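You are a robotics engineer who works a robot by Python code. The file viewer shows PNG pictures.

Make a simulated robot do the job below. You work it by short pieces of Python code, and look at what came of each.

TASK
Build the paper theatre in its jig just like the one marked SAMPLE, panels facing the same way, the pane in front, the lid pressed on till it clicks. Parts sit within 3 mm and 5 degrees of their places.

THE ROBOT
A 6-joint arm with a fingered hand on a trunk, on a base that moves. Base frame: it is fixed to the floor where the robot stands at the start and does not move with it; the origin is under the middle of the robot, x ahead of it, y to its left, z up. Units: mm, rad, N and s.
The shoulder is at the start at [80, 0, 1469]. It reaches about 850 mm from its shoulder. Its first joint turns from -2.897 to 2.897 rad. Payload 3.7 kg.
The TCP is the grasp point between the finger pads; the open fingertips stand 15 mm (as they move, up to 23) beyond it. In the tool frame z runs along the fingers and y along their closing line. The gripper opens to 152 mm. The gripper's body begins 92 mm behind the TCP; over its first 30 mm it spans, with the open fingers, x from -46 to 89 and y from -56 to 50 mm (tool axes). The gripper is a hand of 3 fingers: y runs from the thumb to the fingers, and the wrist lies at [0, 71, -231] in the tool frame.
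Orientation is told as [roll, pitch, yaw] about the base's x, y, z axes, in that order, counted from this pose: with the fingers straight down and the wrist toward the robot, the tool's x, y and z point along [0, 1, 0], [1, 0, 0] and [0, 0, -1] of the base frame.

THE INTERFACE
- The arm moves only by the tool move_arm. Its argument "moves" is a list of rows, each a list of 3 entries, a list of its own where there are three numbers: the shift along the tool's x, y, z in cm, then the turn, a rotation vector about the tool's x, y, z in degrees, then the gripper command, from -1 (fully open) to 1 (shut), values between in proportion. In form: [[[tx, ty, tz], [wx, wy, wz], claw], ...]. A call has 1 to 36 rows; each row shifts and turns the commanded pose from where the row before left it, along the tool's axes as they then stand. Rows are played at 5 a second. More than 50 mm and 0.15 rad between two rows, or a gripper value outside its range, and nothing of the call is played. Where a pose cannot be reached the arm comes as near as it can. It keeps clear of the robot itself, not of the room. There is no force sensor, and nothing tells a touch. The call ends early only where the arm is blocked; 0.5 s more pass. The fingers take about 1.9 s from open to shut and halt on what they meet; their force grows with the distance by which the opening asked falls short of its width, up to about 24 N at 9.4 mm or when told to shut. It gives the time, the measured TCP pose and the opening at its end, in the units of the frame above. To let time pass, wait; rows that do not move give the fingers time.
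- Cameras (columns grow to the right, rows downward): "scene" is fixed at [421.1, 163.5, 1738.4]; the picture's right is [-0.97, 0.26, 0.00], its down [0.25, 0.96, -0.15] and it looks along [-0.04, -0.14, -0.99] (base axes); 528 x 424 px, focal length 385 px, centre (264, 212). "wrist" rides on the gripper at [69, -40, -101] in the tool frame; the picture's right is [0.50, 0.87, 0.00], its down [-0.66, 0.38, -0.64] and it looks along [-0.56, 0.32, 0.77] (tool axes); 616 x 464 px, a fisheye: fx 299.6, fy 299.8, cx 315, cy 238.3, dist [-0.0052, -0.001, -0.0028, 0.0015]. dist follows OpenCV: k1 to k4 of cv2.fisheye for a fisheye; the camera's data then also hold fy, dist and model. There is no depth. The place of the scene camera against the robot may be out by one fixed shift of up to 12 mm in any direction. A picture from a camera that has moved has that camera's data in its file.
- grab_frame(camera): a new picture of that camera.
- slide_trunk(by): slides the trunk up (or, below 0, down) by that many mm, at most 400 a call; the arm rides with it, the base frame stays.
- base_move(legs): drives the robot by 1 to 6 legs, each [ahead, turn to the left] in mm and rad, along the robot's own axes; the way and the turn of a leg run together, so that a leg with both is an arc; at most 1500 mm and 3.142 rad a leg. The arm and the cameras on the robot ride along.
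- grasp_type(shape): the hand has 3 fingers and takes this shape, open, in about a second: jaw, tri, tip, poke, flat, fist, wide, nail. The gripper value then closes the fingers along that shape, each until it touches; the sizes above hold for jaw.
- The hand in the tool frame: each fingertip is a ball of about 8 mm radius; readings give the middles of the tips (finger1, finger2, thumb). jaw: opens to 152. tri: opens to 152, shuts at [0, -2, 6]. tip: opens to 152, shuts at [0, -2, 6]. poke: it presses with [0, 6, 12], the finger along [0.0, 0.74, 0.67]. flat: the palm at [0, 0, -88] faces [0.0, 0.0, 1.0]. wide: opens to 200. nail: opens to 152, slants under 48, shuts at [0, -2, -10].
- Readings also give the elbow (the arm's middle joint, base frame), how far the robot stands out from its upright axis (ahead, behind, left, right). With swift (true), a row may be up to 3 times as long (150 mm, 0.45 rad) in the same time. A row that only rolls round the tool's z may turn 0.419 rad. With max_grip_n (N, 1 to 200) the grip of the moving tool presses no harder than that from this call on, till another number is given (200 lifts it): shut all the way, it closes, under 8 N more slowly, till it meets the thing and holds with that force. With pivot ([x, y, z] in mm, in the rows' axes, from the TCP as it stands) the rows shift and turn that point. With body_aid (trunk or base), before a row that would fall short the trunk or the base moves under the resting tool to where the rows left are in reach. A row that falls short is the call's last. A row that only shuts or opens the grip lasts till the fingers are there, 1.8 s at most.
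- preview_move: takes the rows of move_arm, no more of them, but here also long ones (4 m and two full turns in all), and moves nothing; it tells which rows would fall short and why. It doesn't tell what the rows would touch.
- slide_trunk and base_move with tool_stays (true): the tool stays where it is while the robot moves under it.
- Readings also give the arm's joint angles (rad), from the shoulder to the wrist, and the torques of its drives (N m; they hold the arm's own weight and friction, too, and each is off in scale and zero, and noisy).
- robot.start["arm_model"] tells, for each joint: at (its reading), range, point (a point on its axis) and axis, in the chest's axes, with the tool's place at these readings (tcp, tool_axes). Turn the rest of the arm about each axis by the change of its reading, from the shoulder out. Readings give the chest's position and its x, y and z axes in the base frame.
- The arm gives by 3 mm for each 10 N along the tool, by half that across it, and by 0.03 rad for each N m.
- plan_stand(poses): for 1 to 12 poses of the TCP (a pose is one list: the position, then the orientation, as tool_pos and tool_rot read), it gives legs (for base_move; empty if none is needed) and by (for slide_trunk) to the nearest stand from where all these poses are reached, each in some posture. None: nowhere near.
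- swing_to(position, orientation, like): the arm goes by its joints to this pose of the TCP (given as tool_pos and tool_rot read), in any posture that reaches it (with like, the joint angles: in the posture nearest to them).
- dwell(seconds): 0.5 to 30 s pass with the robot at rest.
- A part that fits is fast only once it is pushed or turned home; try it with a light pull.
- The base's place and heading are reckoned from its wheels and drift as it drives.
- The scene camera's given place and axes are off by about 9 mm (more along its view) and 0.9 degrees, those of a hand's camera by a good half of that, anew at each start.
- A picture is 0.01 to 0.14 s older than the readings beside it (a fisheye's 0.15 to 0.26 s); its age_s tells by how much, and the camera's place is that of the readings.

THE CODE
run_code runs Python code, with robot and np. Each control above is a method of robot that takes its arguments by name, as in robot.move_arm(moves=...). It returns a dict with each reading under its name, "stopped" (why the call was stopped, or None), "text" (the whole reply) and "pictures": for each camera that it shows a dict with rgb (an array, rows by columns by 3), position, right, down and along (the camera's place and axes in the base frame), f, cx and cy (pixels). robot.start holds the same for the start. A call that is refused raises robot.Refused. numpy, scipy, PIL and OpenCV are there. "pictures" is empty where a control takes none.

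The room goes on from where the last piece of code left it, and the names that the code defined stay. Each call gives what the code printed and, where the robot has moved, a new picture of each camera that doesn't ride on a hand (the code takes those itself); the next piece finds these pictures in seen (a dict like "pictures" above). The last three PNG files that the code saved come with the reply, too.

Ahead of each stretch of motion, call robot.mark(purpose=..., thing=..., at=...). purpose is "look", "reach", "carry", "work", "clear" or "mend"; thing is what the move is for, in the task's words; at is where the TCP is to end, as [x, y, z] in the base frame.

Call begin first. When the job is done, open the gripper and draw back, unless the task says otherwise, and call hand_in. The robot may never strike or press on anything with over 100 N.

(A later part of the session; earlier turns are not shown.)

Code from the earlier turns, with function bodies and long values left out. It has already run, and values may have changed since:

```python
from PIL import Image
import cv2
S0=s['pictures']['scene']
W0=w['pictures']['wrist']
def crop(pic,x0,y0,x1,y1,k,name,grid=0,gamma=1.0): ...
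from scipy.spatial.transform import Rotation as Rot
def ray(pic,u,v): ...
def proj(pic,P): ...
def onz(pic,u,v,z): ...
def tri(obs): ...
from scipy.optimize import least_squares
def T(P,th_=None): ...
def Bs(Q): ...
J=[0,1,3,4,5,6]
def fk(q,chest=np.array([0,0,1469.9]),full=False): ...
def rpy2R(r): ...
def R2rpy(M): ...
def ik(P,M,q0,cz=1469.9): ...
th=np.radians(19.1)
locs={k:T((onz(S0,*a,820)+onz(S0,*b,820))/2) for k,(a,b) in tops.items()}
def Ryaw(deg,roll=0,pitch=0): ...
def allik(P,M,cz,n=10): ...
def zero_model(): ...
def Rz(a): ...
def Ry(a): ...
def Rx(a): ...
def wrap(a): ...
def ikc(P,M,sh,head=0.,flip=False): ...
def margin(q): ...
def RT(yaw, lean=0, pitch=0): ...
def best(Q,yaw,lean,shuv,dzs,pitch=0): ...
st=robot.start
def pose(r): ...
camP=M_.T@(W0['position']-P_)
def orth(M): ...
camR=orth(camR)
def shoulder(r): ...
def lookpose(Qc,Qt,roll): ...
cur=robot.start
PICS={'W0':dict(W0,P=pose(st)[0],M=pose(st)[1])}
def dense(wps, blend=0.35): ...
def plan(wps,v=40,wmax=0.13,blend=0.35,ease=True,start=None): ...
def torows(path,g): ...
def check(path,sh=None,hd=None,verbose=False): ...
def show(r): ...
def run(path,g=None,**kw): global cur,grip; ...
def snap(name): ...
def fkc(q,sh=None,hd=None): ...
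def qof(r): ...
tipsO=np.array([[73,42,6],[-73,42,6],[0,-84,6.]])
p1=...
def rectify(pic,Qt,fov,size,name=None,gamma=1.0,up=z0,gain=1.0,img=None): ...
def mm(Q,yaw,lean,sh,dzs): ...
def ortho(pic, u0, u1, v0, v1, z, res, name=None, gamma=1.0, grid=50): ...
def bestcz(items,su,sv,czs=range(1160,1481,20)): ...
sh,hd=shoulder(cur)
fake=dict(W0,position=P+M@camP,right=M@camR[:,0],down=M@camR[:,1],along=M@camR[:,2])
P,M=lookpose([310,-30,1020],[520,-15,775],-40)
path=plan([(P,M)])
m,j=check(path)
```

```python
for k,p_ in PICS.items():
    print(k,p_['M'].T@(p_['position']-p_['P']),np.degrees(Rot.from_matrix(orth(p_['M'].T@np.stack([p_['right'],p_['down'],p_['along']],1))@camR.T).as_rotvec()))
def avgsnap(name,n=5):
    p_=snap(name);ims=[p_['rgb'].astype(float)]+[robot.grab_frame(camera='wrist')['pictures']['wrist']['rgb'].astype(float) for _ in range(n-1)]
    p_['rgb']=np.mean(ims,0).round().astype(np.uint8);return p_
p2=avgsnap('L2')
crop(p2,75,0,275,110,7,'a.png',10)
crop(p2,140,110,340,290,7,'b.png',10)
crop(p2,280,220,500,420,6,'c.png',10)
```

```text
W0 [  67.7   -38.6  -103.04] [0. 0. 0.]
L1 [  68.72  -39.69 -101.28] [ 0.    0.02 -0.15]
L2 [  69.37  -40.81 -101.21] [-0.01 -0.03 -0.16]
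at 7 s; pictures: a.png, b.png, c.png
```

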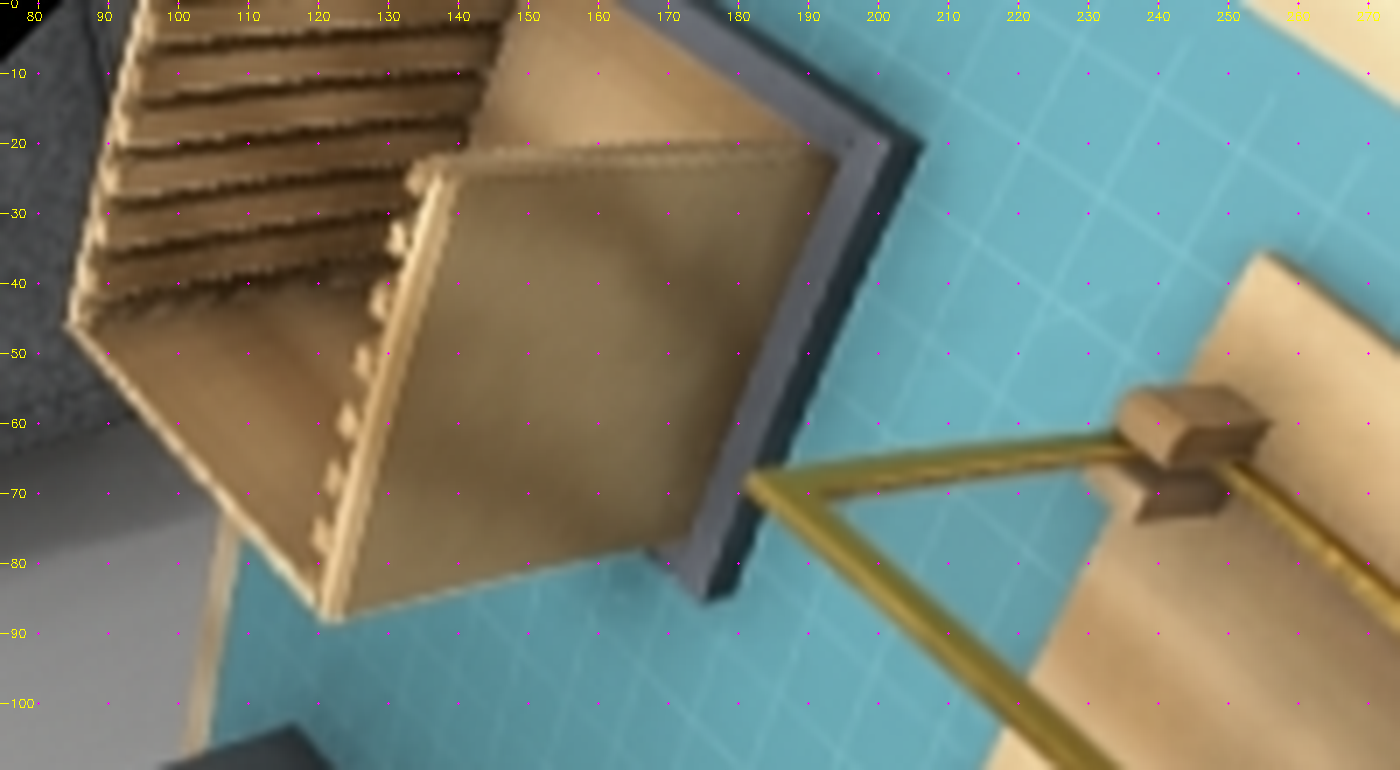

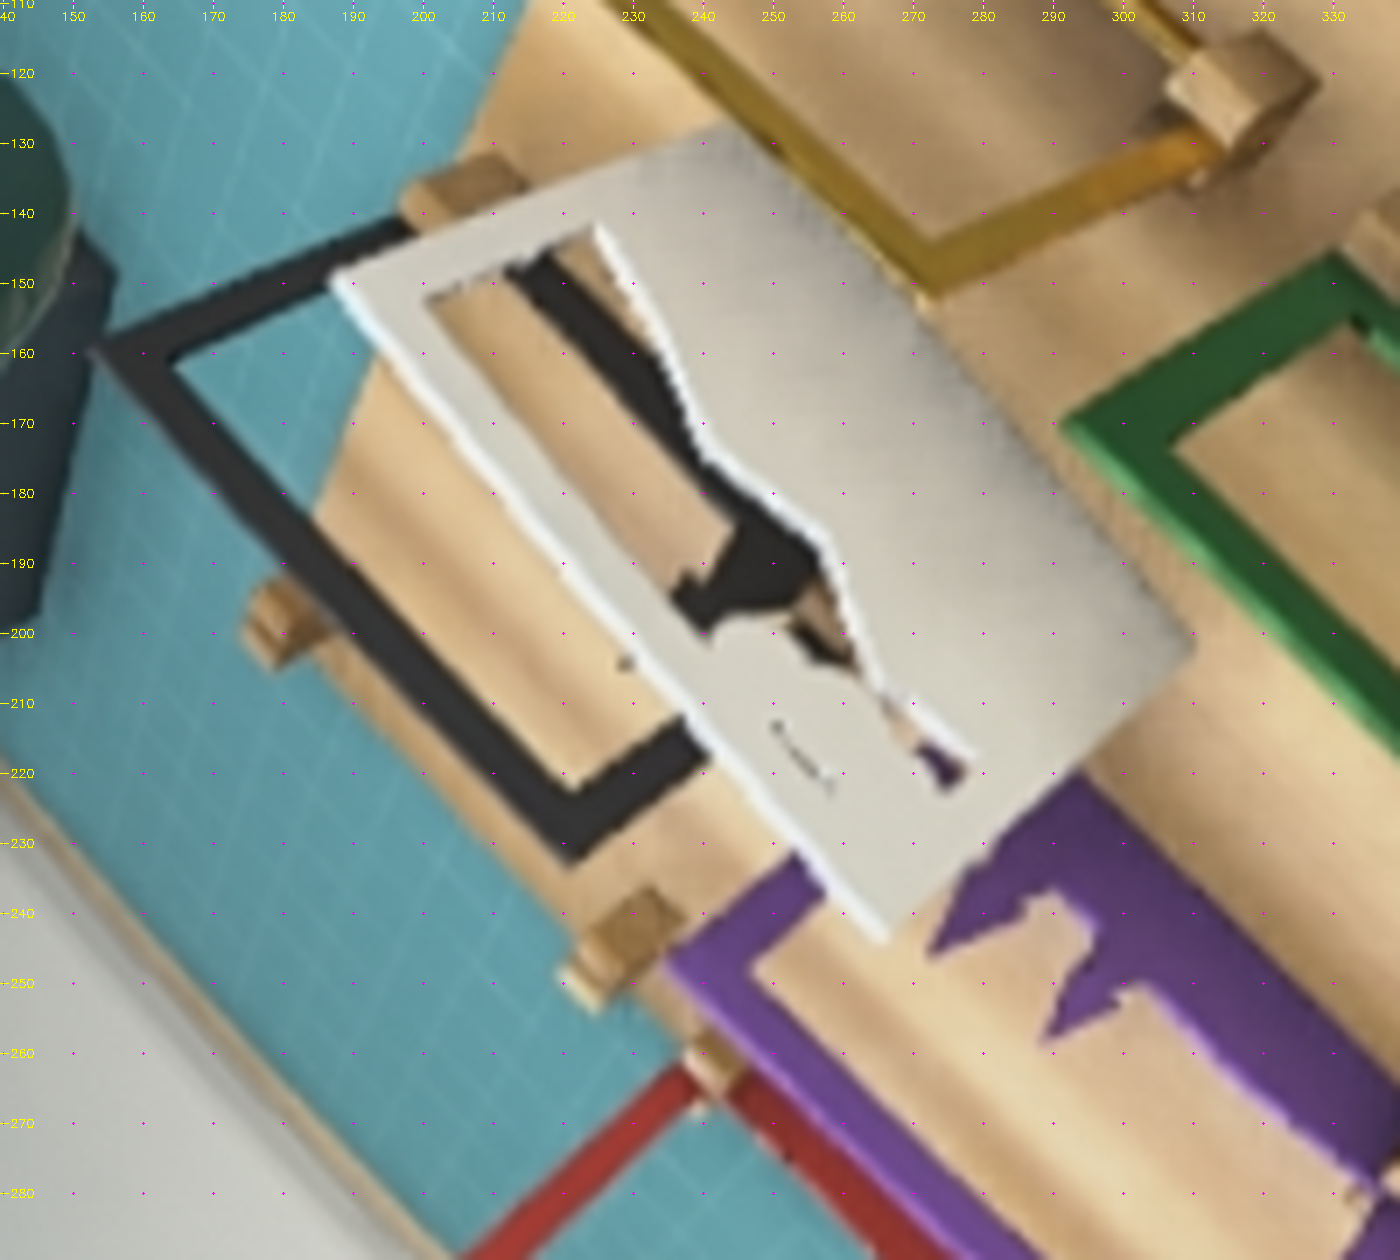

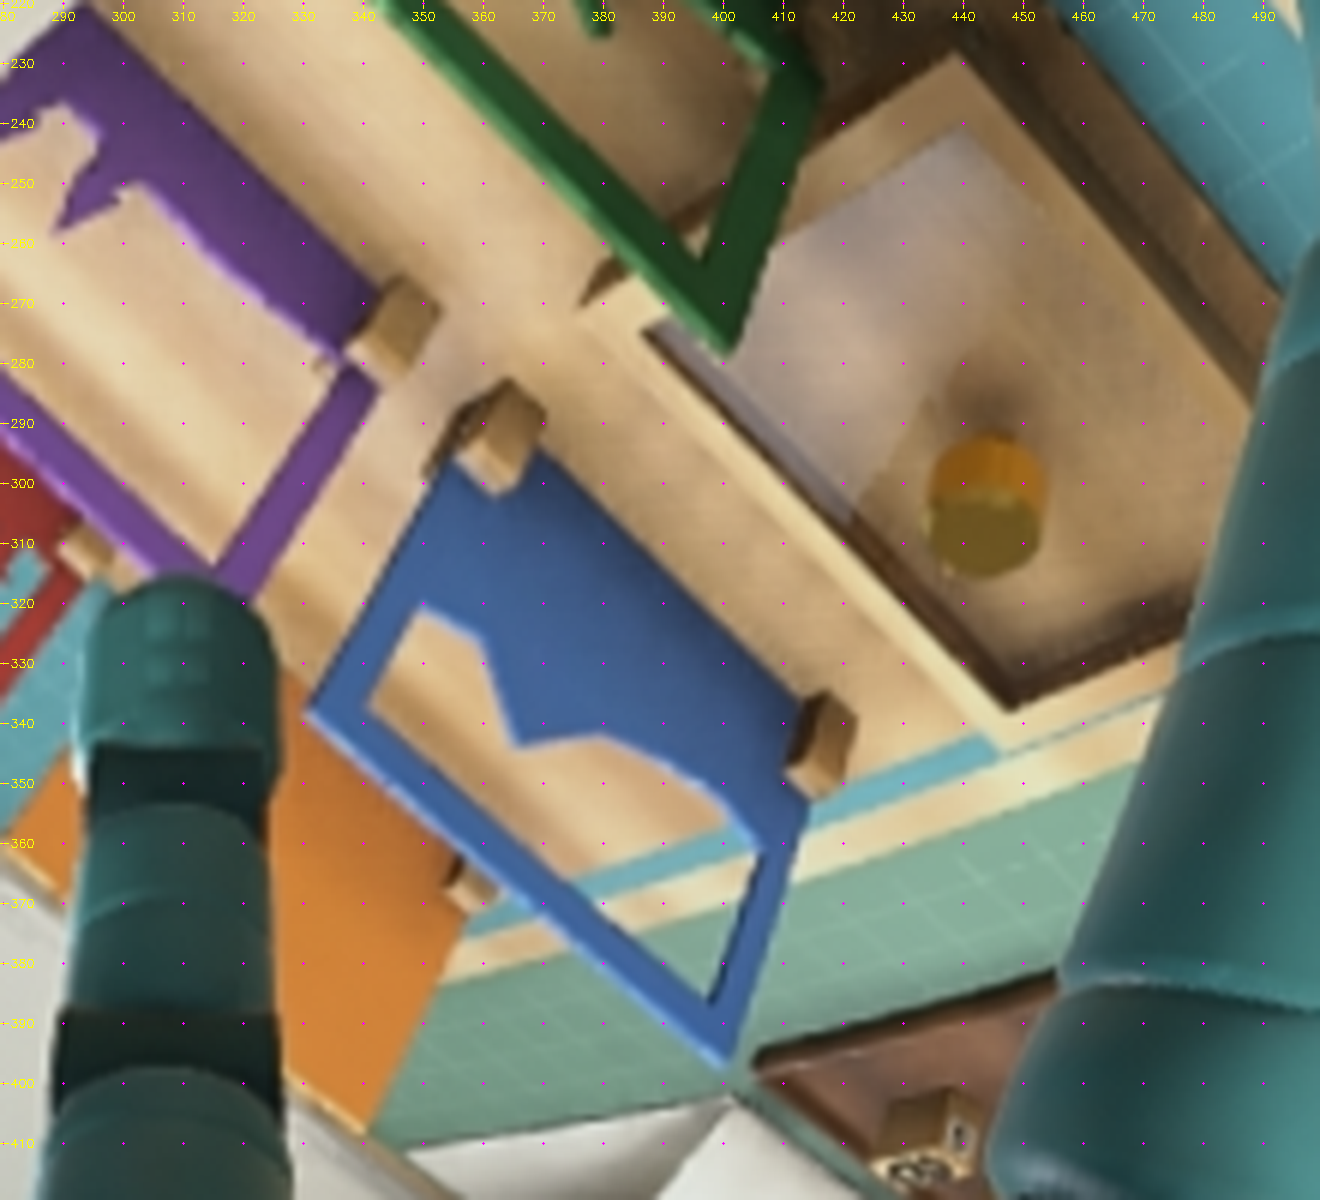

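```python
crop(p1,440,110,616,330,6,'a.png',10)
crop(p2,190,240,340,400,7,'b.png',10)
crop(p1,240,125,430,345,6,'c.png',10)
```

```text
at 7 s; pictures: a.png, b.png, c.png
```

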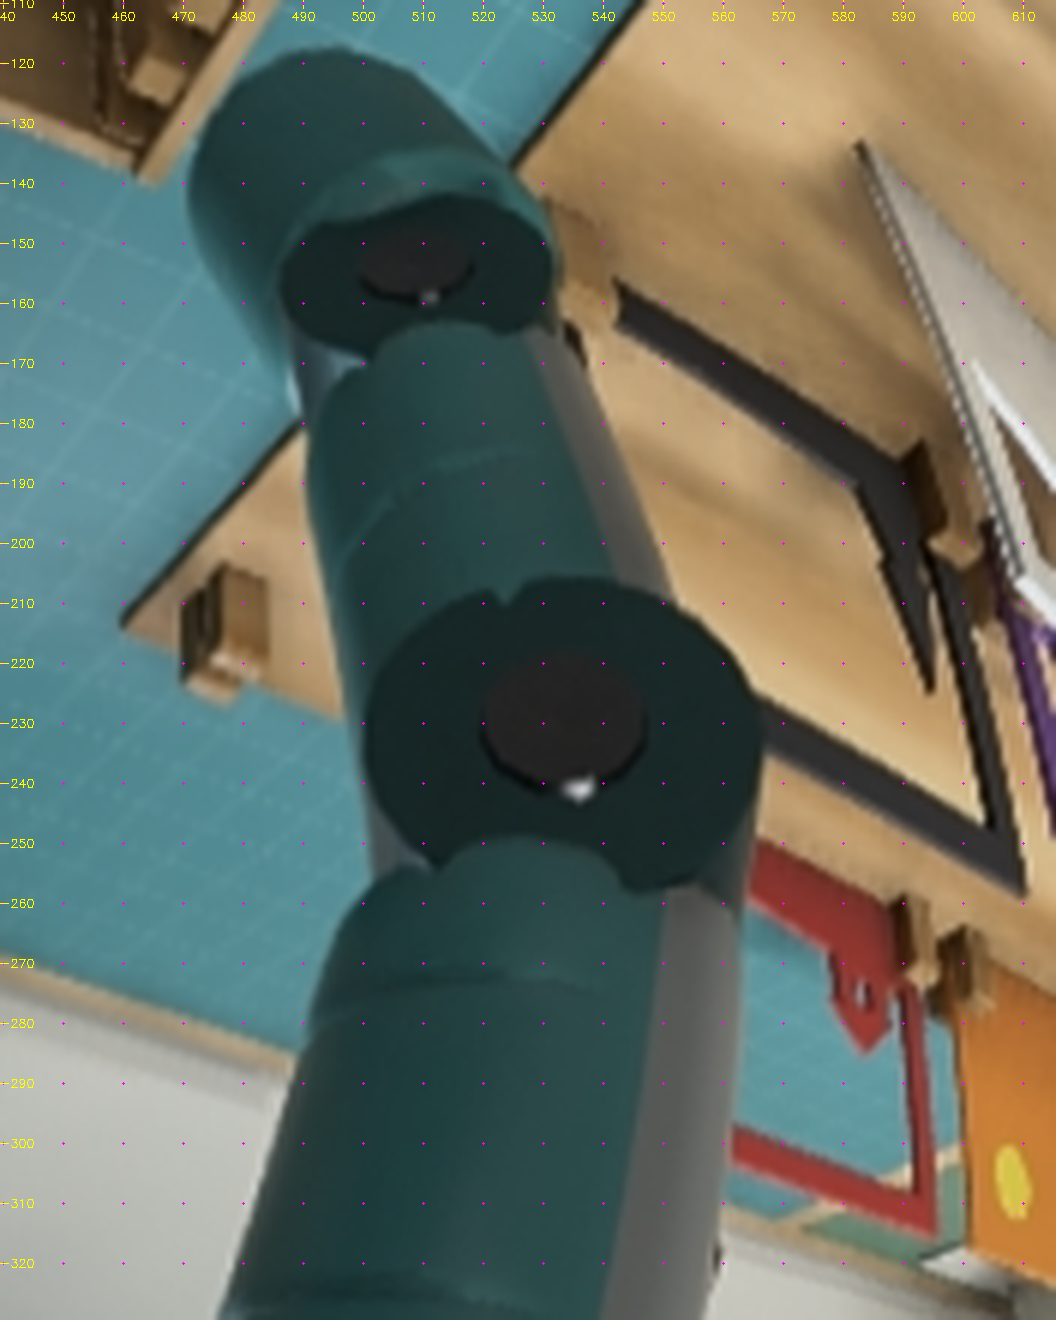

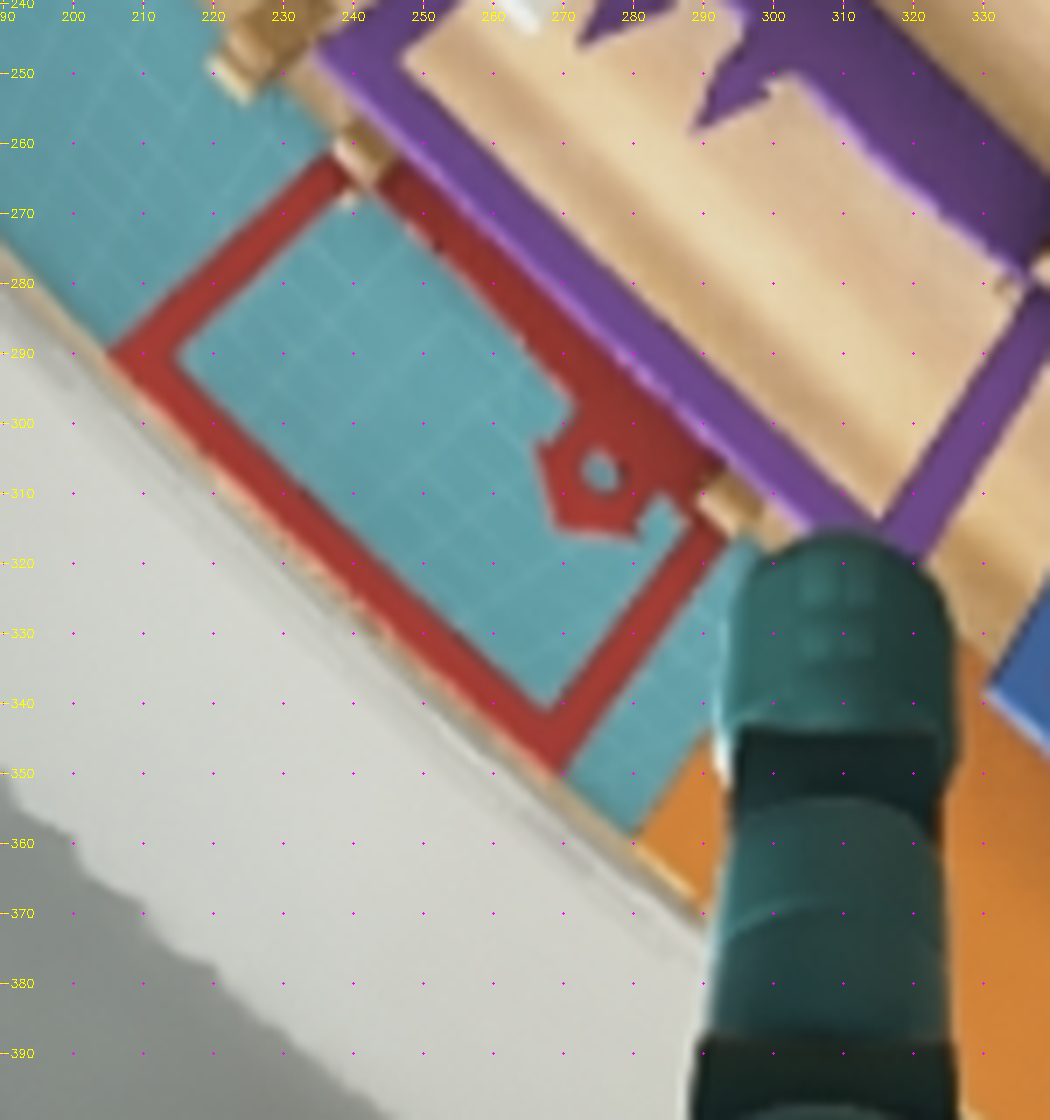

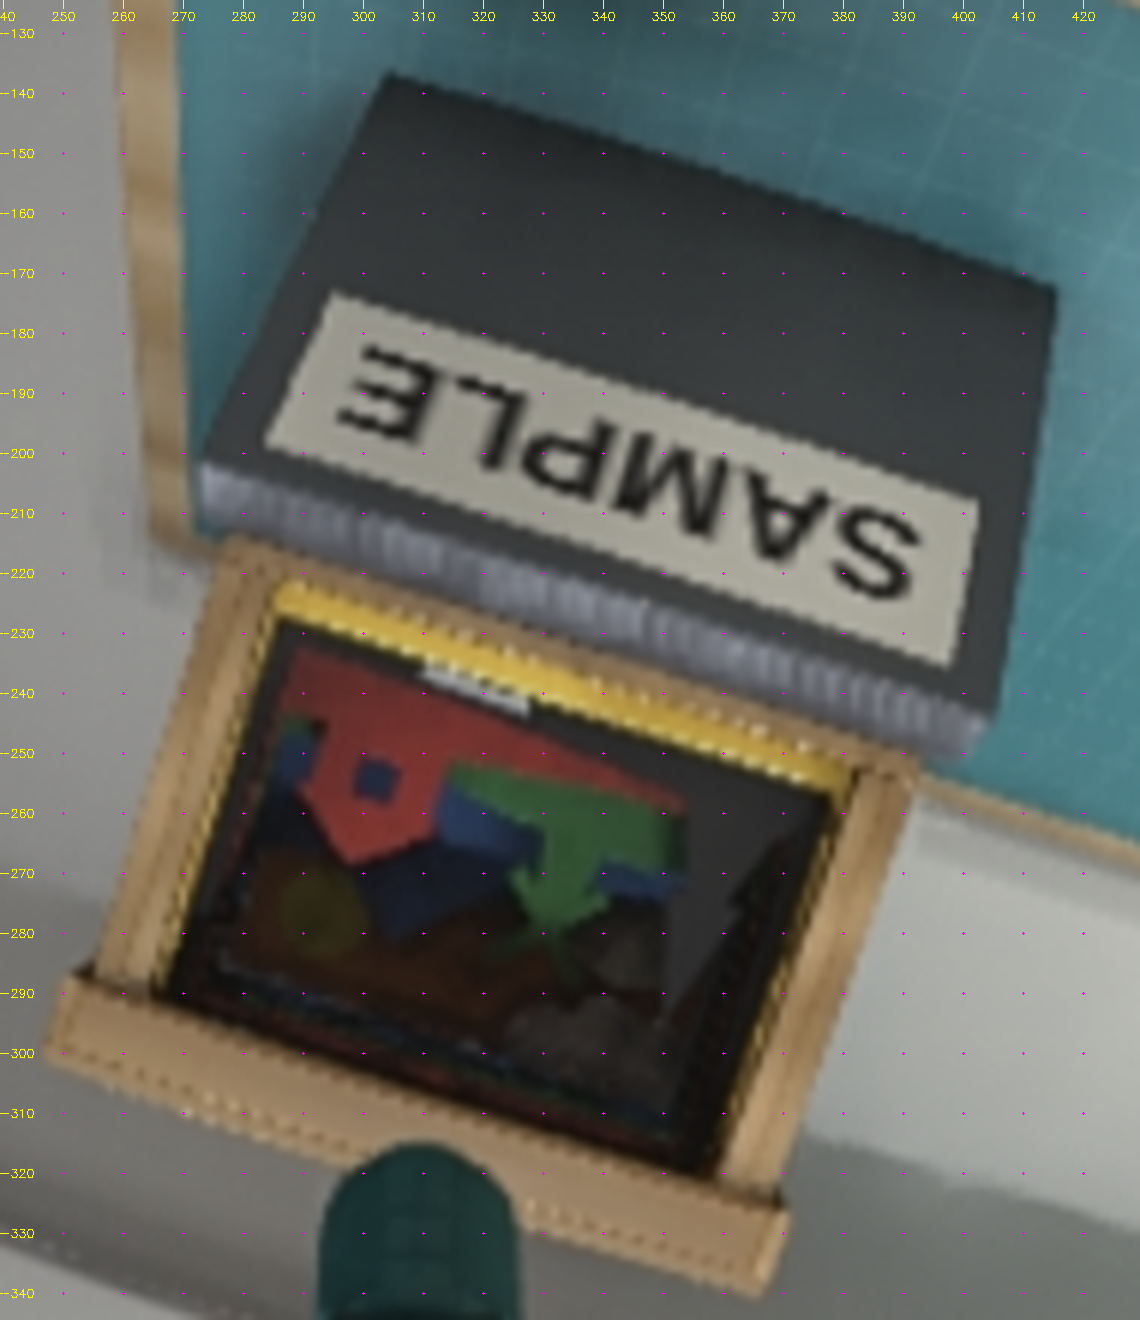

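```python
camPn=np.array([69.,-40.,-101.])
camRn=orth(np.mean([p_['M'].T@np.stack([p_['right'],p_['down'],p_['along']],1) for p_ in PICS.values()],0))
np.set_printoptions(precision=4);print(camRn);np.set_printoptions(precision=2)
def camtool(pic):
    C=orth(np.stack([pic['right'],pic['down'],pic['along']],1));M=C@camRn.T
    return pic['position']-M@camPn,M
def cal(pic,x):
    P,M=camtool(pic);C=M@camRn@Rot.from_rotvec(np.radians(x[3:6])).as_matrix()
    return dict(pic,position=P+M@(camPn+x[:3]),right=C[:,0],down=C[:,1],along=C[:,2])
def calS(x):
    C=orth(np.stack([S0['right'],S0['down'],S0['along']],1))@Rot.from_rotvec(np.radians(x[3:6])).as_matrix()
    return dict(S0,position=S0['position']+x[:3],right=C[:,0],down=C[:,1],along=C[:,2])
OBS={'jigBL':dict(L1=(465.5,140.5),L2=(123,88.5),S0=(161,171.5)),
'jigBR':dict(L1=(286.5,83),L2=(84,46),S0=(133.3,130)),
'jigFL':dict(L1=(526.3,41),L2=(140,25),S0=(190,152.7)),
'plFLb':dict(L2=(206.3,20.3),W0=(380.5,345),S0=(201,163.7)),
'plBLb':dict(L2=(179,84.5),W0=(455.5,347.5),S0=(169,184.7)),
'bdFR':dict(W0=(392.5,303.5),L2=(254.3,35.8),S0=(223.5,183.5)),
'bdBR':dict(L1=(459.7,214.3),S0=(129.5,245)),
'blackTL':dict(L1=(610.5,259),L2=(221,233.3),S0=(198,254)),
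'blackTR':dict(L2=(152,159.5),S0=(170,211.5)),
'tree':dict(L1=(594.5,225),L2=(227.5,205.5)),
'redTL':dict(L1=(595.5,316),L2=(269.5,351),S0=(185.5,333)),
'redTR':dict(L2=(204.5,291),S0=(157.5,288)),
'roof':dict(L1=(583.7,285.3),L2=(269,315)),
'orangeTR':dict(L1=(600.7,319.5),L2=(279.5,360),S0=(190,339)),
'orangeTL':dict(L2=(340,409),S0=(218.5,385.5)),
'whiteTR':dict(L1=(608.5,206.5),L2=(187,149.5),S0=(197.5,213.5)),
'whiteTL':dict(L2=(265.5,244),S0=(219.5,259)),
'whiteBL':dict(L2=(310.3,202.5),W0=(587,175.5)),
'greenTR':dict(L2=(291,170),W0=(593.5,273),S0=(243,232)),
'greenTL':dict(L2=(400.5,279),S0=(270,273.5)),
'blueTR':dict(L2=(330.5,338.5),S0=(233,308)),'blueTL':dict(L2=(400,397.5),S0=(262,354)),
'paneTR':dict(L2=(181,68.5),S0=(211,184.5)),'paneTL':dict(L2=(272,154),S0=(238.5,225.5)),
'sFR':dict(L1=(304,136.3),L2=(116.5,103),S0=(98.5,166.5)),'sFL':dict(L1=(415.7,172.5),L2=(156.3,149),S0=(126.5,210.3)),
'knob':dict(L2=(443.5,308),S0=(280,306))}
names=list(OBS)
def views(x): 
    V={k:cal(PICS[k],x[:6]) for k in ('W0','L1','L2')};V['S0']=calS(x[6:12]);return V
V=views(np.zeros(12))
X0=np.array([tri([(V[k],*uv) for k,uv in OBS[n].items()])[0] for n in names])
def res(x):
    V=views(x);X=x[12:].reshape(-1,3);r=[x[:3]/4,x[3:6]/0.5,x[6:9]/10,x[9:12]/0.8]
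    for n,Xi in zip(names,X):
        for k,uv in OBS[n].items(): r.append((proj(V[k],Xi)[0]-uv)/0.7)
    return np.concatenate(r)
sol=least_squares(res,np.r_[np.zeros(12),X0.ravel()],loss='soft_l1')
xc=sol.x[:6];xs=sol.x[6:12];print(xc,xs,np.sqrt(np.diag(np.linalg.inv(sol.jac.T@sol.jac)))[:12])
V=views(sol.x);PT=dict(zip(names,sol.x[12:].reshape(-1,3)))
for n in names: print(n,T(PT[n]),{k:(proj(V[k],PT[n])[0]-uv).round(1).tolist() for k,uv in OBS[n].items()})
Pq,Mq=camtool(PICS['L2']);print(proj(V['L2'],Pq+PICS['L2']['tips']@Mq.T),PICS['L2']['tips'])
```

```text
[[ 0.5    -0.6632 -0.5569]
 [ 0.866   0.3825  0.3221]
 [-0.0006 -0.6433  0.7656]]
[-0.93 -1.2  -1.59  0.04 -0.25  0.27] [  2.93   7.01 -11.96   0.31   0.97   0.68] [1.22 1.57 3.72 0.2  0.27 0.24 6.86 6.59 5.87 0.44 0.42 0.31]
jigBL [ 514.62 -304.09  829.07] {'L1': [0.3, -1.2], 'L2': [-0.9, 1.5], 'S0': [-0.6, 0.3]}
jigBR [ 514.85 -432.52  829.94] {'L1': [0.3, -0.7], 'L2': [-0.5, 3.7], 'S0': [-1.7, -0.6]}
jigFL [ 431.31 -302.66  828.91] {'L1': [0.1, -0.6], 'L2': [-0.3, 1.6], 'S0': [-0.0, 0.5]}
plFLb [ 420.62 -293.87  740.72] {'L2': [-0.1, -0.2], 'W0': [0.1, -0.1], 'S0': [0.1, 0.0]}
plBLb [ 519.33 -292.85  743.49] {'L2': [-0.5, 0.6], 'W0': [-0.4, -0.3], 'S0': [0.4, -0.1]}
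bdFR [ 402.35 -214.69  744.87] {'W0': [0.1, -0.0], 'L2': [-0.0, -0.2], 'S0': [-0.0, 0.2]}
bdBR [ 686.49 -217.51  743.9 ] {'L1': [-0.2, 0.1], 'S0': [0.3, 0.1]}
blackTL [548.58 -91.9  838.59] {'L1': [-0.1, 1.1], 'L2': [1.5, -0.4], 'S0': [-1.3, -1.0]}
blackTR [ 546.24 -207.98  839.79] {'L2': [0.1, 0.1], 'S0': [-0.0, -0.3]}
tree [ 548.76 -113.67  805.42] {'L1': [-0.2, 1.4], 'L2': [0.5, -0.9]}
redTL [665.18  40.76 838.38] {'L1': [-1.2, 1.7], 'L2': [1.3, -0.2], 'S0': [0.2, -0.7]}
redTR [664.1  -75.9  839.66] {'L2': [-0.1, -0.1], 'S0': [0.1, 0.2]}
roof [661.57   8.75 798.29] {'L1': [-0.2, 2.2], 'L2': [0.5, -0.8]}
orangeTR [664.11  57.73 840.23] {'L1': [-0.5, 1.1], 'L2': [0.6, -0.3], 'S0': [0.1, -0.3]}
orangeTL [667.72 173.56 842.32] {'L2': [0.4, 0.2], 'S0': [-0.7, -0.2]}
whiteTR [ 497.81 -166.57  838.28] {'L1': [-0.1, 0.3], 'L2': [0.1, -0.6], 'S0': [-0.1, 0.6]}
whiteTL [513.25 -50.48 840.9 ] {'L2': [-0.0, -0.0], 'S0': [0.0, 0.1]}
whiteBL [510.15 -48.89 753.85] {'L2': [0.6, 0.9], 'W0': [-0.4, 0.5]}
greenTR [434.71 -70.75 841.67] {'L2': [-0.3, -0.9], 'W0': [0.4, -0.2], 'S0': [-0.1, 0.2]}
greenTL [435.81  43.88 845.59] {'L2': [-0.2, -0.1], 'S0': [1.1, 0.3]}
blueTR [547.34  59.17 845.59] {'L2': [-0.3, -0.2], 'S0': [1.0, 0.5]}
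blueTL [552.45 174.2  844.45] {'L2': [0.2, 0.1], 'S0': [-0.4, -0.1]}
paneTR [ 432.78 -206.91  839.23] {'L2': [-0.0, -0.0], 'S0': [-0.0, 0.0]}
paneTL [434.56 -88.63 843.67] {'L2': [-0.0, -0.1], 'S0': [0.1, 0.2]}
sFR [ 645.26 -439.36  741.28] {'L1': [-0.0, -0.6], 'L2': [-0.4, 1.8], 'S0': [0.2, 0.1]}
sFL [ 646.1  -299.66  741.55] {'L1': [-0.0, -0.0], 'L2': [0.1, 0.2], 'S0': [0.1, -0.3]}
knob [459.97 119.22 794.3 ] {'L2': [-0.1, -0.0], 'S0': [0.3, 0.1]}
[[491.42 141.12]
 [318.49 325.44]
 [146.75 141.05]] [[ 72.8  42.5   6.1]
 [-73.2  41.8   5.2]
 [  0.3 -84.    6. ]]
at 7 s; pictures: none, as the robot has not moved
```

```python
def perturb(pic,d):
    C=np.stack([pic['right'],pic['down'],pic['along']],1);C=Rot.from_rotvec(np.radians(d[3:6])).as_matrix()@C
    return dict(pic,position=pic['position']+d[:3],right=C[:,0],down=C[:,1],along=C[:,2])
KW=('W0','L1','L2')
def views2(x):
    V={k:perturb(cal(PICS[k],x[:6]),x[15+6*i:21+6*i]) for i,k in enumerate(KW)};V['S0']=calS(x[6:12])
    for k in KW: V[k]=dict(V[k],f=V[k]['f']*(1+x[12]/100),fy=V[k]['fy']*(1+x[12]/100),cx=V[k]['cx']+x[13],cy=V[k]['cy']+x[14])
    return V
for sf,sp,sr in [(1e-3,0.7,0.15),(2,0.7,0.15),(2,0.1,0.02),(1e-3,3,0.5)]:
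    def res(x):
        V=views2(x);X=x[33:].reshape(-1,3);r=[x[:3]/4,x[3:6]/0.5,x[6:9]/10,x[9:12]/0.8,x[12:15]/sf/np.array([1,2,2]),(x[15:33].reshape(-1,6)/np.array([sp]*3+[sr]*3)).ravel()]
        for n,Xi in zip(names,X):
            for k,uv in OBS[n].items(): r.append((proj(V[k],Xi)[0]-uv)/0.7)
        return np.concatenate(r)
    so=least_squares(res,np.r_[np.zeros(33),X0.ravel()],loss='soft_l1',x_scale='jac')
    PT=dict(zip(names,so.x[33:].reshape(-1,3)))
    print(sf,sp,sr,'cost',round(so.cost,1),so.x[:6],so.x[6:12],so.x[12:15]);print(so.x[15:33].reshape(-1,6))
    print({n:T(PT[n]).round(1).tolist() for n in ('jigBL','jigBR','jigFL','plFLb','bdFR','sFR','sFL','blackTL','blackTR','greenTR','greenTL')})
for k in KW:
    p_=PICS[k];print(k,camtool(p_)[0],p_['P'],fkc(np.array(p_.get('q',st['joint angles']))[J])[0],np.degrees(Rot.from_matrix(camtool(p_)[1]@fkc(np.array(p_.get('q',st['joint angles']))[J])[1].T).as_rotvec()))
```

```text
0.001 0.7 0.15 cost 18.8 [ 1.01  0.64  0.05 -0.19 -0.33 -0.09] [-1.15  5.3  -3.59 -0.07  0.85  0.33] [ 0.  0. -0.]
[[ 0.08  0.03 -0.24  0.    0.04  0.01]
 [-0.04  0.01  0.24  0.47 -0.05 -0.32]
 [-0.03 -0.07  0.02 -0.1   0.04  0.54]]
{'jigBL': [516.5, -301.8, 827.5], 'jigBR': [515.0, -430.2, 829.8], 'jigFL': [432.5, -301.0, 828.3], 'plFLb': [423.1, -291.9, 740.2], 'bdFR': [403.9, -212.5, 744.6], 'sFR': [650.0, -438.3, 738.4], 'sFL': [650.9, -297.0, 738.7], 'blackTL': [550.3, -89.1, 836.6], 'blackTR': [548.7, -205.3, 837.9], 'greenTR': [433.9, -68.3, 840.7], 'greenTL': [436.0, 47.4, 839.5]}
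2 0.7 0.15 cost 15.3 [ 1.97  0.94 -0.06  0.54 -0.07 -0.16] [-0.52  4.68 -5.17 -0.08  0.84  0.51] [ 0.3   2.1  -5.27]
[[ 0.12  0.02 -0.36  0.02  0.04  0.05]
 [-0.04  0.04  0.2   0.25 -0.06 -0.17]
 [-0.07 -0.08  0.15 -0.13  0.05  0.1 ]]
{'jigBL': [516.3, -302.2, 828.5], 'jigBR': [514.8, -429.8, 831.6], 'jigFL': [432.7, -301.4, 828.9], 'plFLb': [423.3, -292.2, 741.0], 'bdFR': [404.2, -212.8, 745.0], 'sFR': [649.2, -437.9, 741.2], 'sFL': [650.3, -297.6, 740.6], 'blackTL': [550.6, -90.2, 837.2], 'blackTR': [548.7, -206.1, 838.7], 'greenTR': [434.0, -68.6, 840.9], 'greenTL': [436.6, 46.8, 840.0]}
2 0.1 0.02 cost 17.8 [ 1.78  0.33  0.35  1.39 -0.04  0.01] [ 1.48  4.08 -8.95 -0.01  0.94  0.61] [ 0.44  1.88 -8.68]
[[ 0.    0.   -0.01  0.    0.    0.  ]
 [-0.    0.    0.01  0.   -0.   -0.  ]
 [-0.   -0.    0.   -0.    0.    0.  ]]
{'jigBL': [515.6, -302.8, 827.4], 'jigBR': [514.3, -430.6, 830.2], 'jigFL': [432.2, -301.8, 827.9], 'plFLb': [422.5, -292.7, 739.7], 'bdFR': [403.7, -213.3, 743.9], 'sFR': [647.7, -438.4, 739.9], 'sFL': [648.8, -298.3, 739.3], 'blackTL': [550.1, -91.3, 836.7], 'blackTR': [548.0, -206.9, 837.9], 'greenTR': [433.4, -69.3, 841.1], 'greenTL': [436.5, 45.6, 840.5]}
0.001 3 0.5 cost 11.7 [ 0.93  0.73  0.18 -0.31 -0.26 -0.2 ] [-2.81  4.55  0.45 -0.2   0.75  0.24] [ 0.  0. -0.]
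[[ 0.84 -0.02 -0.93 -0.13  0.2   0.1 ]
 [-0.3   0.23  0.42  0.43 -0.23 -0.54]
 [-0.27 -0.6   0.44 -0.15  0.03  0.59]]
{'jigBL': [517.7, -302.0, 827.6], 'jigBR': [516.4, -430.8, 829.7], 'jigFL': [433.3, -301.2, 828.5], 'plFLb': [424.4, -292.6, 739.8], 'bdFR': [404.9, -213.1, 744.0], 'sFR': [652.9, -439.4, 737.8], 'sFL': [653.3, -297.3, 738.3], 'blackTL': [551.5, -88.9, 836.3], 'blackTR': [550.1, -205.5, 837.7], 'greenTR': [434.8, -68.5, 839.5], 'greenTL': [436.5, 48.1, 838.4]}
W0 [329.97   6.94 799.53] [328.7   8.3 797.5] [329.53   6.48 799.47] [-0.05 -0.1   0.02]
L1 [ 606.49 -189.92  933.97] [ 606.4 -190.3  933.7] [ 606.01 -191.64  935.28] [ 0.03 -0.01  0.17]
L2 [380.87 101.92 919.69] [381.  102.6 919.2] [380.9  100.59 920.37] [-0.03 -0.04  0.24]
at 7 s; pictures: none, as the robot has not moved
```

```python
def hp(o,s=6,g=6):
    G=o.astype(np.float32).mean(2);H=G-cv2.medianBlur(G.astype(np.uint8),2*s+1).astype(np.float32)
    return np.clip(0.6*o+g*H[...,None]+30,0,255).astype(np.uint8)
for k,n in zip(KW,'abc'):
    o=ortho(PICS[k],330.,830.,-520.,230.,739.,0.55,None,1.0,0)
    Image.fromarray(hp(o)).save(n+'.png')
```

```text
at 7 s; pictures: a.png, b.png, c.png
```

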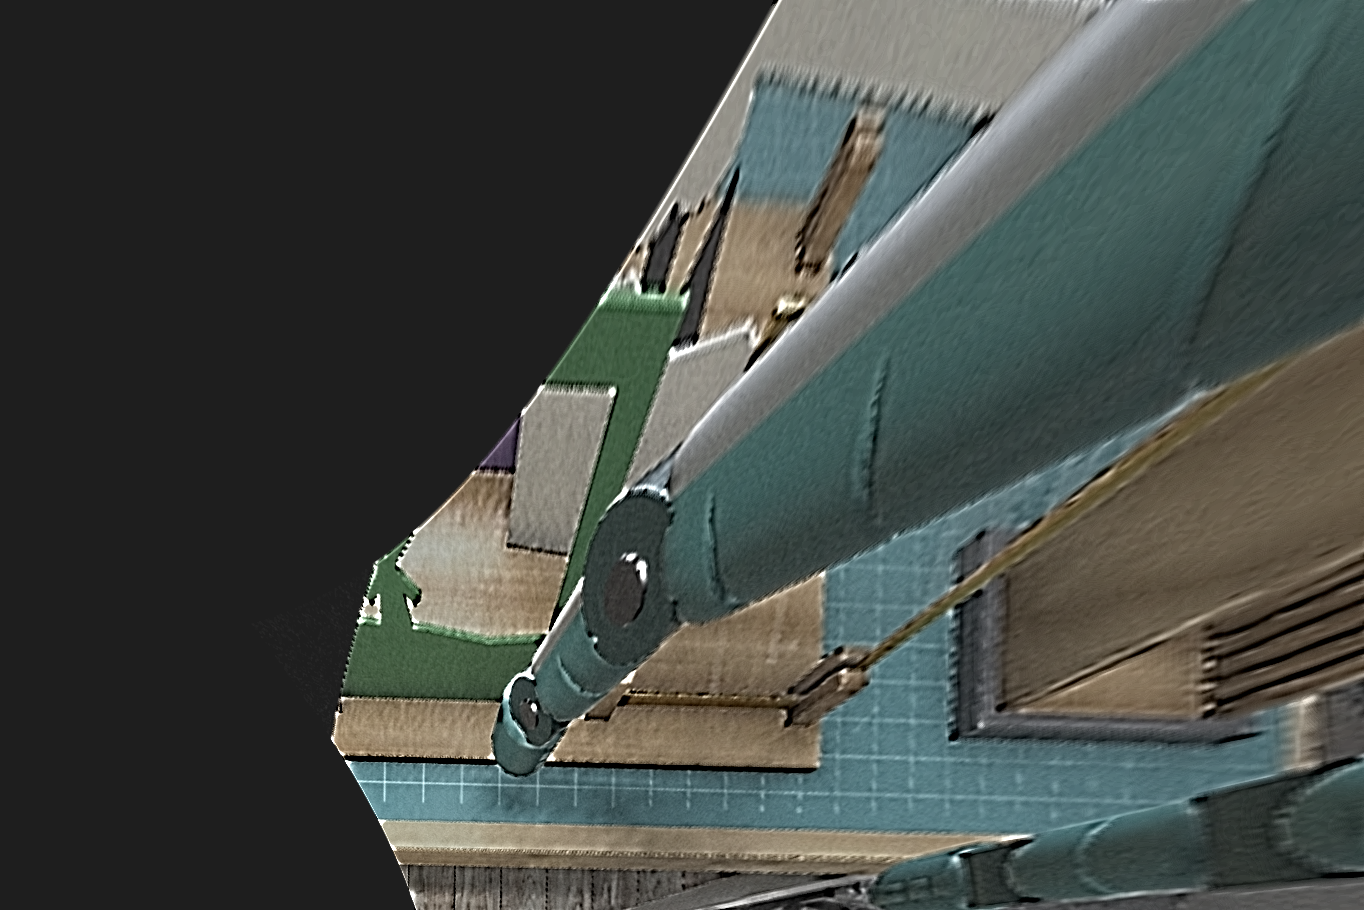

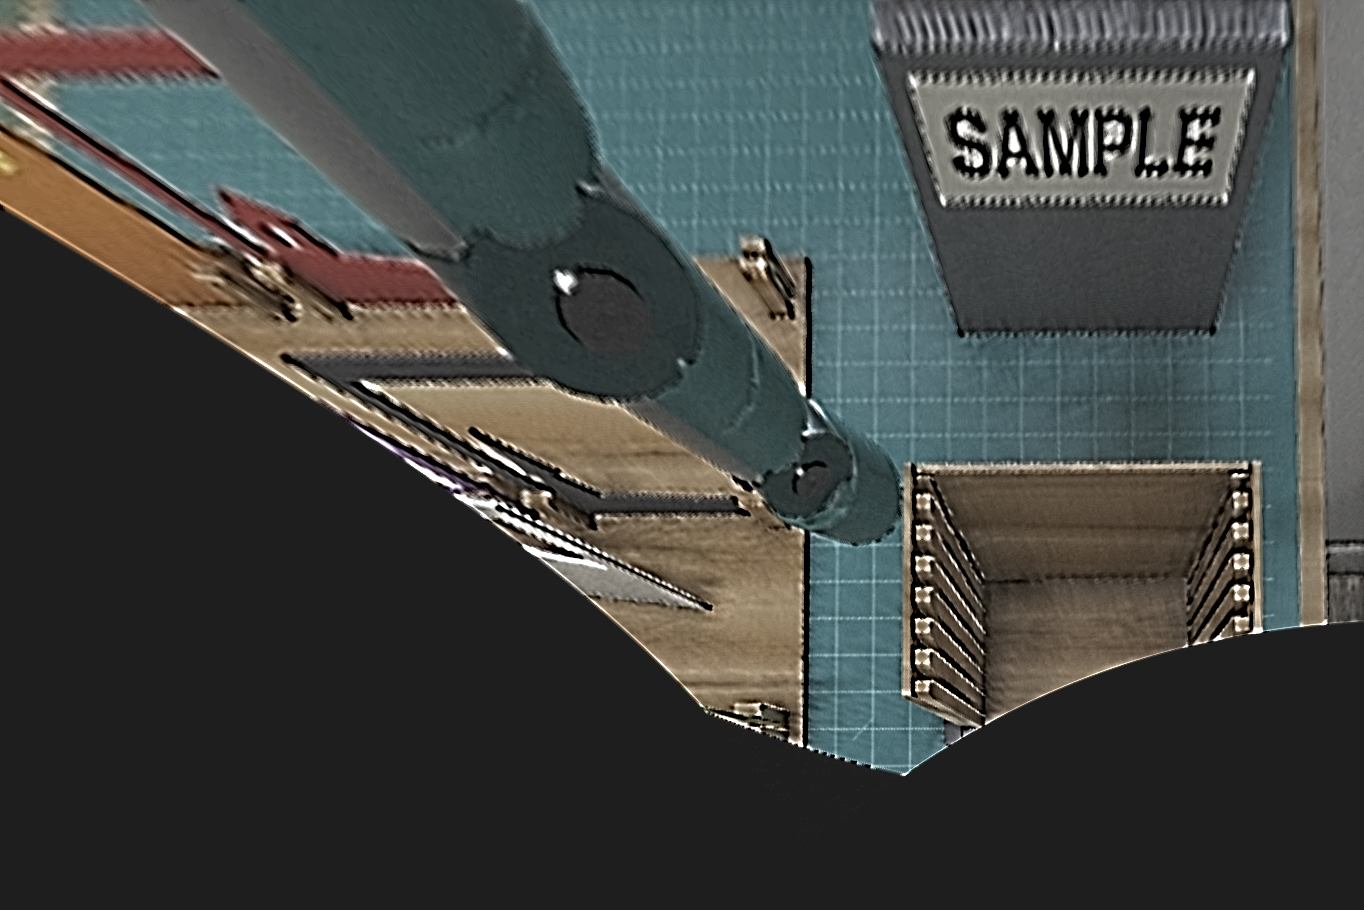

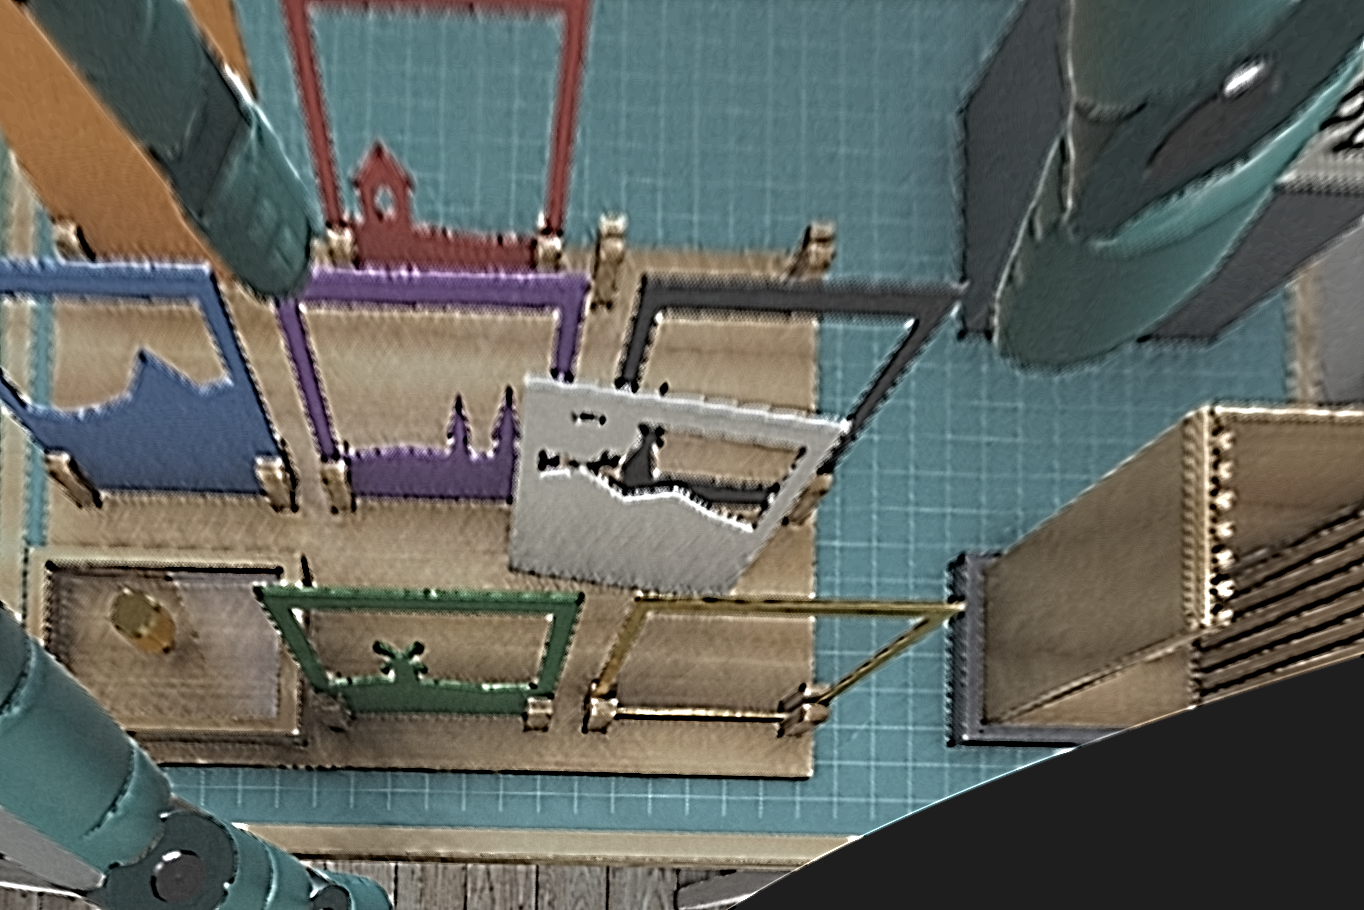

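```python
from scipy.ndimage import map_coordinates, gaussian_filter
def matmask(pic):
    im=gaussian_filter(pic['rgb'].astype(float),(0.7,0.7,0));r,g,b=im[...,0],im[...,1],im[...,2]
    m=(b>r*1.18)&(g>r*1.15)&(b>g*1.015)&(b<g*1.22)&(g>55)
    return cv2.erode(m.astype(np.uint8),np.ones((3,3)))>0
def gridobs(pic,G,win=3.5,rng_=((380,840),(-470,195))):
    # G: u0,v0,z,p,angle(deg)   returns model points (grid coords), measured pixel, normal
    u0,v0,z,p,ang=G;gray=gaussian_filter(pic['rgb'].astype(float)@[0.5,0.3,0.2],0.6);mask=matmask(pic)
    I=np.arange(np.ceil((rng_[0][0]-u0)/p),(rng_[0][1]-u0)/p);Jj=np.arange(np.ceil((rng_[1][0]-v0)/p),(rng_[1][1]-v0)/p)
    g=[];t=[]
    for i in I:
        for j in Jj:
            g+=[(i,j+0.5),(i+0.5,j)];t+=[(0,1),(1,0)]
    g=np.array(g);t=np.array(t,float)
    al=np.linspace(-0.3,0.3,7);offs=np.arange(-win-2,win+2.01,0.25)
    c=proj(pic,gridP(g,G));d=proj(pic,gridP(g+0.01*t,G))-c;n=np.stack([-d[:,1],d[:,0]],1);n/=np.linalg.norm(n,axis=1)[:,None]
    sp=np.abs(((proj(pic,gridP(g+t[:,::-1],G))-c)*n).sum(1))
    pts=np.stack([proj(pic,gridP(g+a*t,G)) for a in al],1)
    S=pts[:,:,None,:]+n[:,None,None,:]*offs[None,None,:,None]
    co=[S[...,1].ravel(),S[...,0].ravel()]
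    val=map_coordinates(gray,co,order=1,cval=0).reshape(S.shape[:3]).mean(1)
    ok=map_coordinates(mask.astype(float),co,order=0,cval=0).reshape(S.shape[:3]).min((1,2))>0
    R_=val[:,8:-8]-0.5*(val[:,:-16]+val[:,16:]);o=offs[8:-8]
    k=R_.argmax(1);pk=R_[np.arange(len(k)),k]
    ok&=(k>0)&(k<len(o)-1)&(pk>1.2)&(sp>2*win+2)
    k=np.clip(k,1,len(o)-2);a,b,cc=[R_[np.arange(len(k)),k+s_] for s_ in (-1,0,1)]
    dd=o[k]+0.25*0.5*(a-cc)/(a-2*b+cc-1e-9)
    return g[ok],(c+n*dd[:,None])[ok],n[ok]
def gridP(g,G):
    u0,v0,z,p,ang=G;q=np.c_[g*p,np.zeros(len(g))]@Rz(np.radians(ang)).T+[u0,v0,z];return Bs(q)
def gridfit(pic,G,d0=None,wins=(4,3,2,2),prior=(5,1.),verbose=True):
    d=np.zeros(6) if d0 is None else np.array(d0,float)
    for win in wins:
        g,m,n=gridobs(perturb(pic,d),G,win);Pw=gridP(g,G)
        f=lambda x:np.r_[((proj(perturb(pic,x),Pw)-m)*n).sum(1)/0.25,x[:3]/prior[0],x[3:]/prior[1]]
        so=least_squares(f,d,loss='cauchy');d=so.x
    r=so.fun[:-6]*0.25;sd=np.sqrt(np.diag(np.linalg.inv(so.jac.T@so.jac)))
    if verbose: print('grid n',len(g),'med|r| %.2f'%np.median(np.abs(r)),'shift',T(d[:3]),'rot',T(d[3:]),'sd',sd)
    return d,(g,m,n)
G=np.array([830-617*0.55,230-873*0.55,739,20,0.])
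print(G)
for k in KW:
    d,_=gridfit(PICS[k],G)
```

```text
[ 490.65 -250.15  739.     20.      0.  ]
grid n 56 med|r| 0.07 shift [-2.81 -4.72 -5.72] rot [-0.75  0.54  1.01] sd [0.62 0.78 1.43 0.15 0.2  0.11]
grid n 178 med|r| 0.12 shift [-3.99  2.15 -7.46] rot [ 0.16 -1.28 -0.2 ] sd [0.46 0.37 0.31 0.05 0.09 0.04]
grid n 174 med|r| 0.15 shift [-6.72 -4.48 -7.12] rot [-0.27 -0.91  1.12] sd [0.2  0.66 0.49 0.09 0.06 0.04]
at 7 s; pictures: none, as the robot has not moved
```

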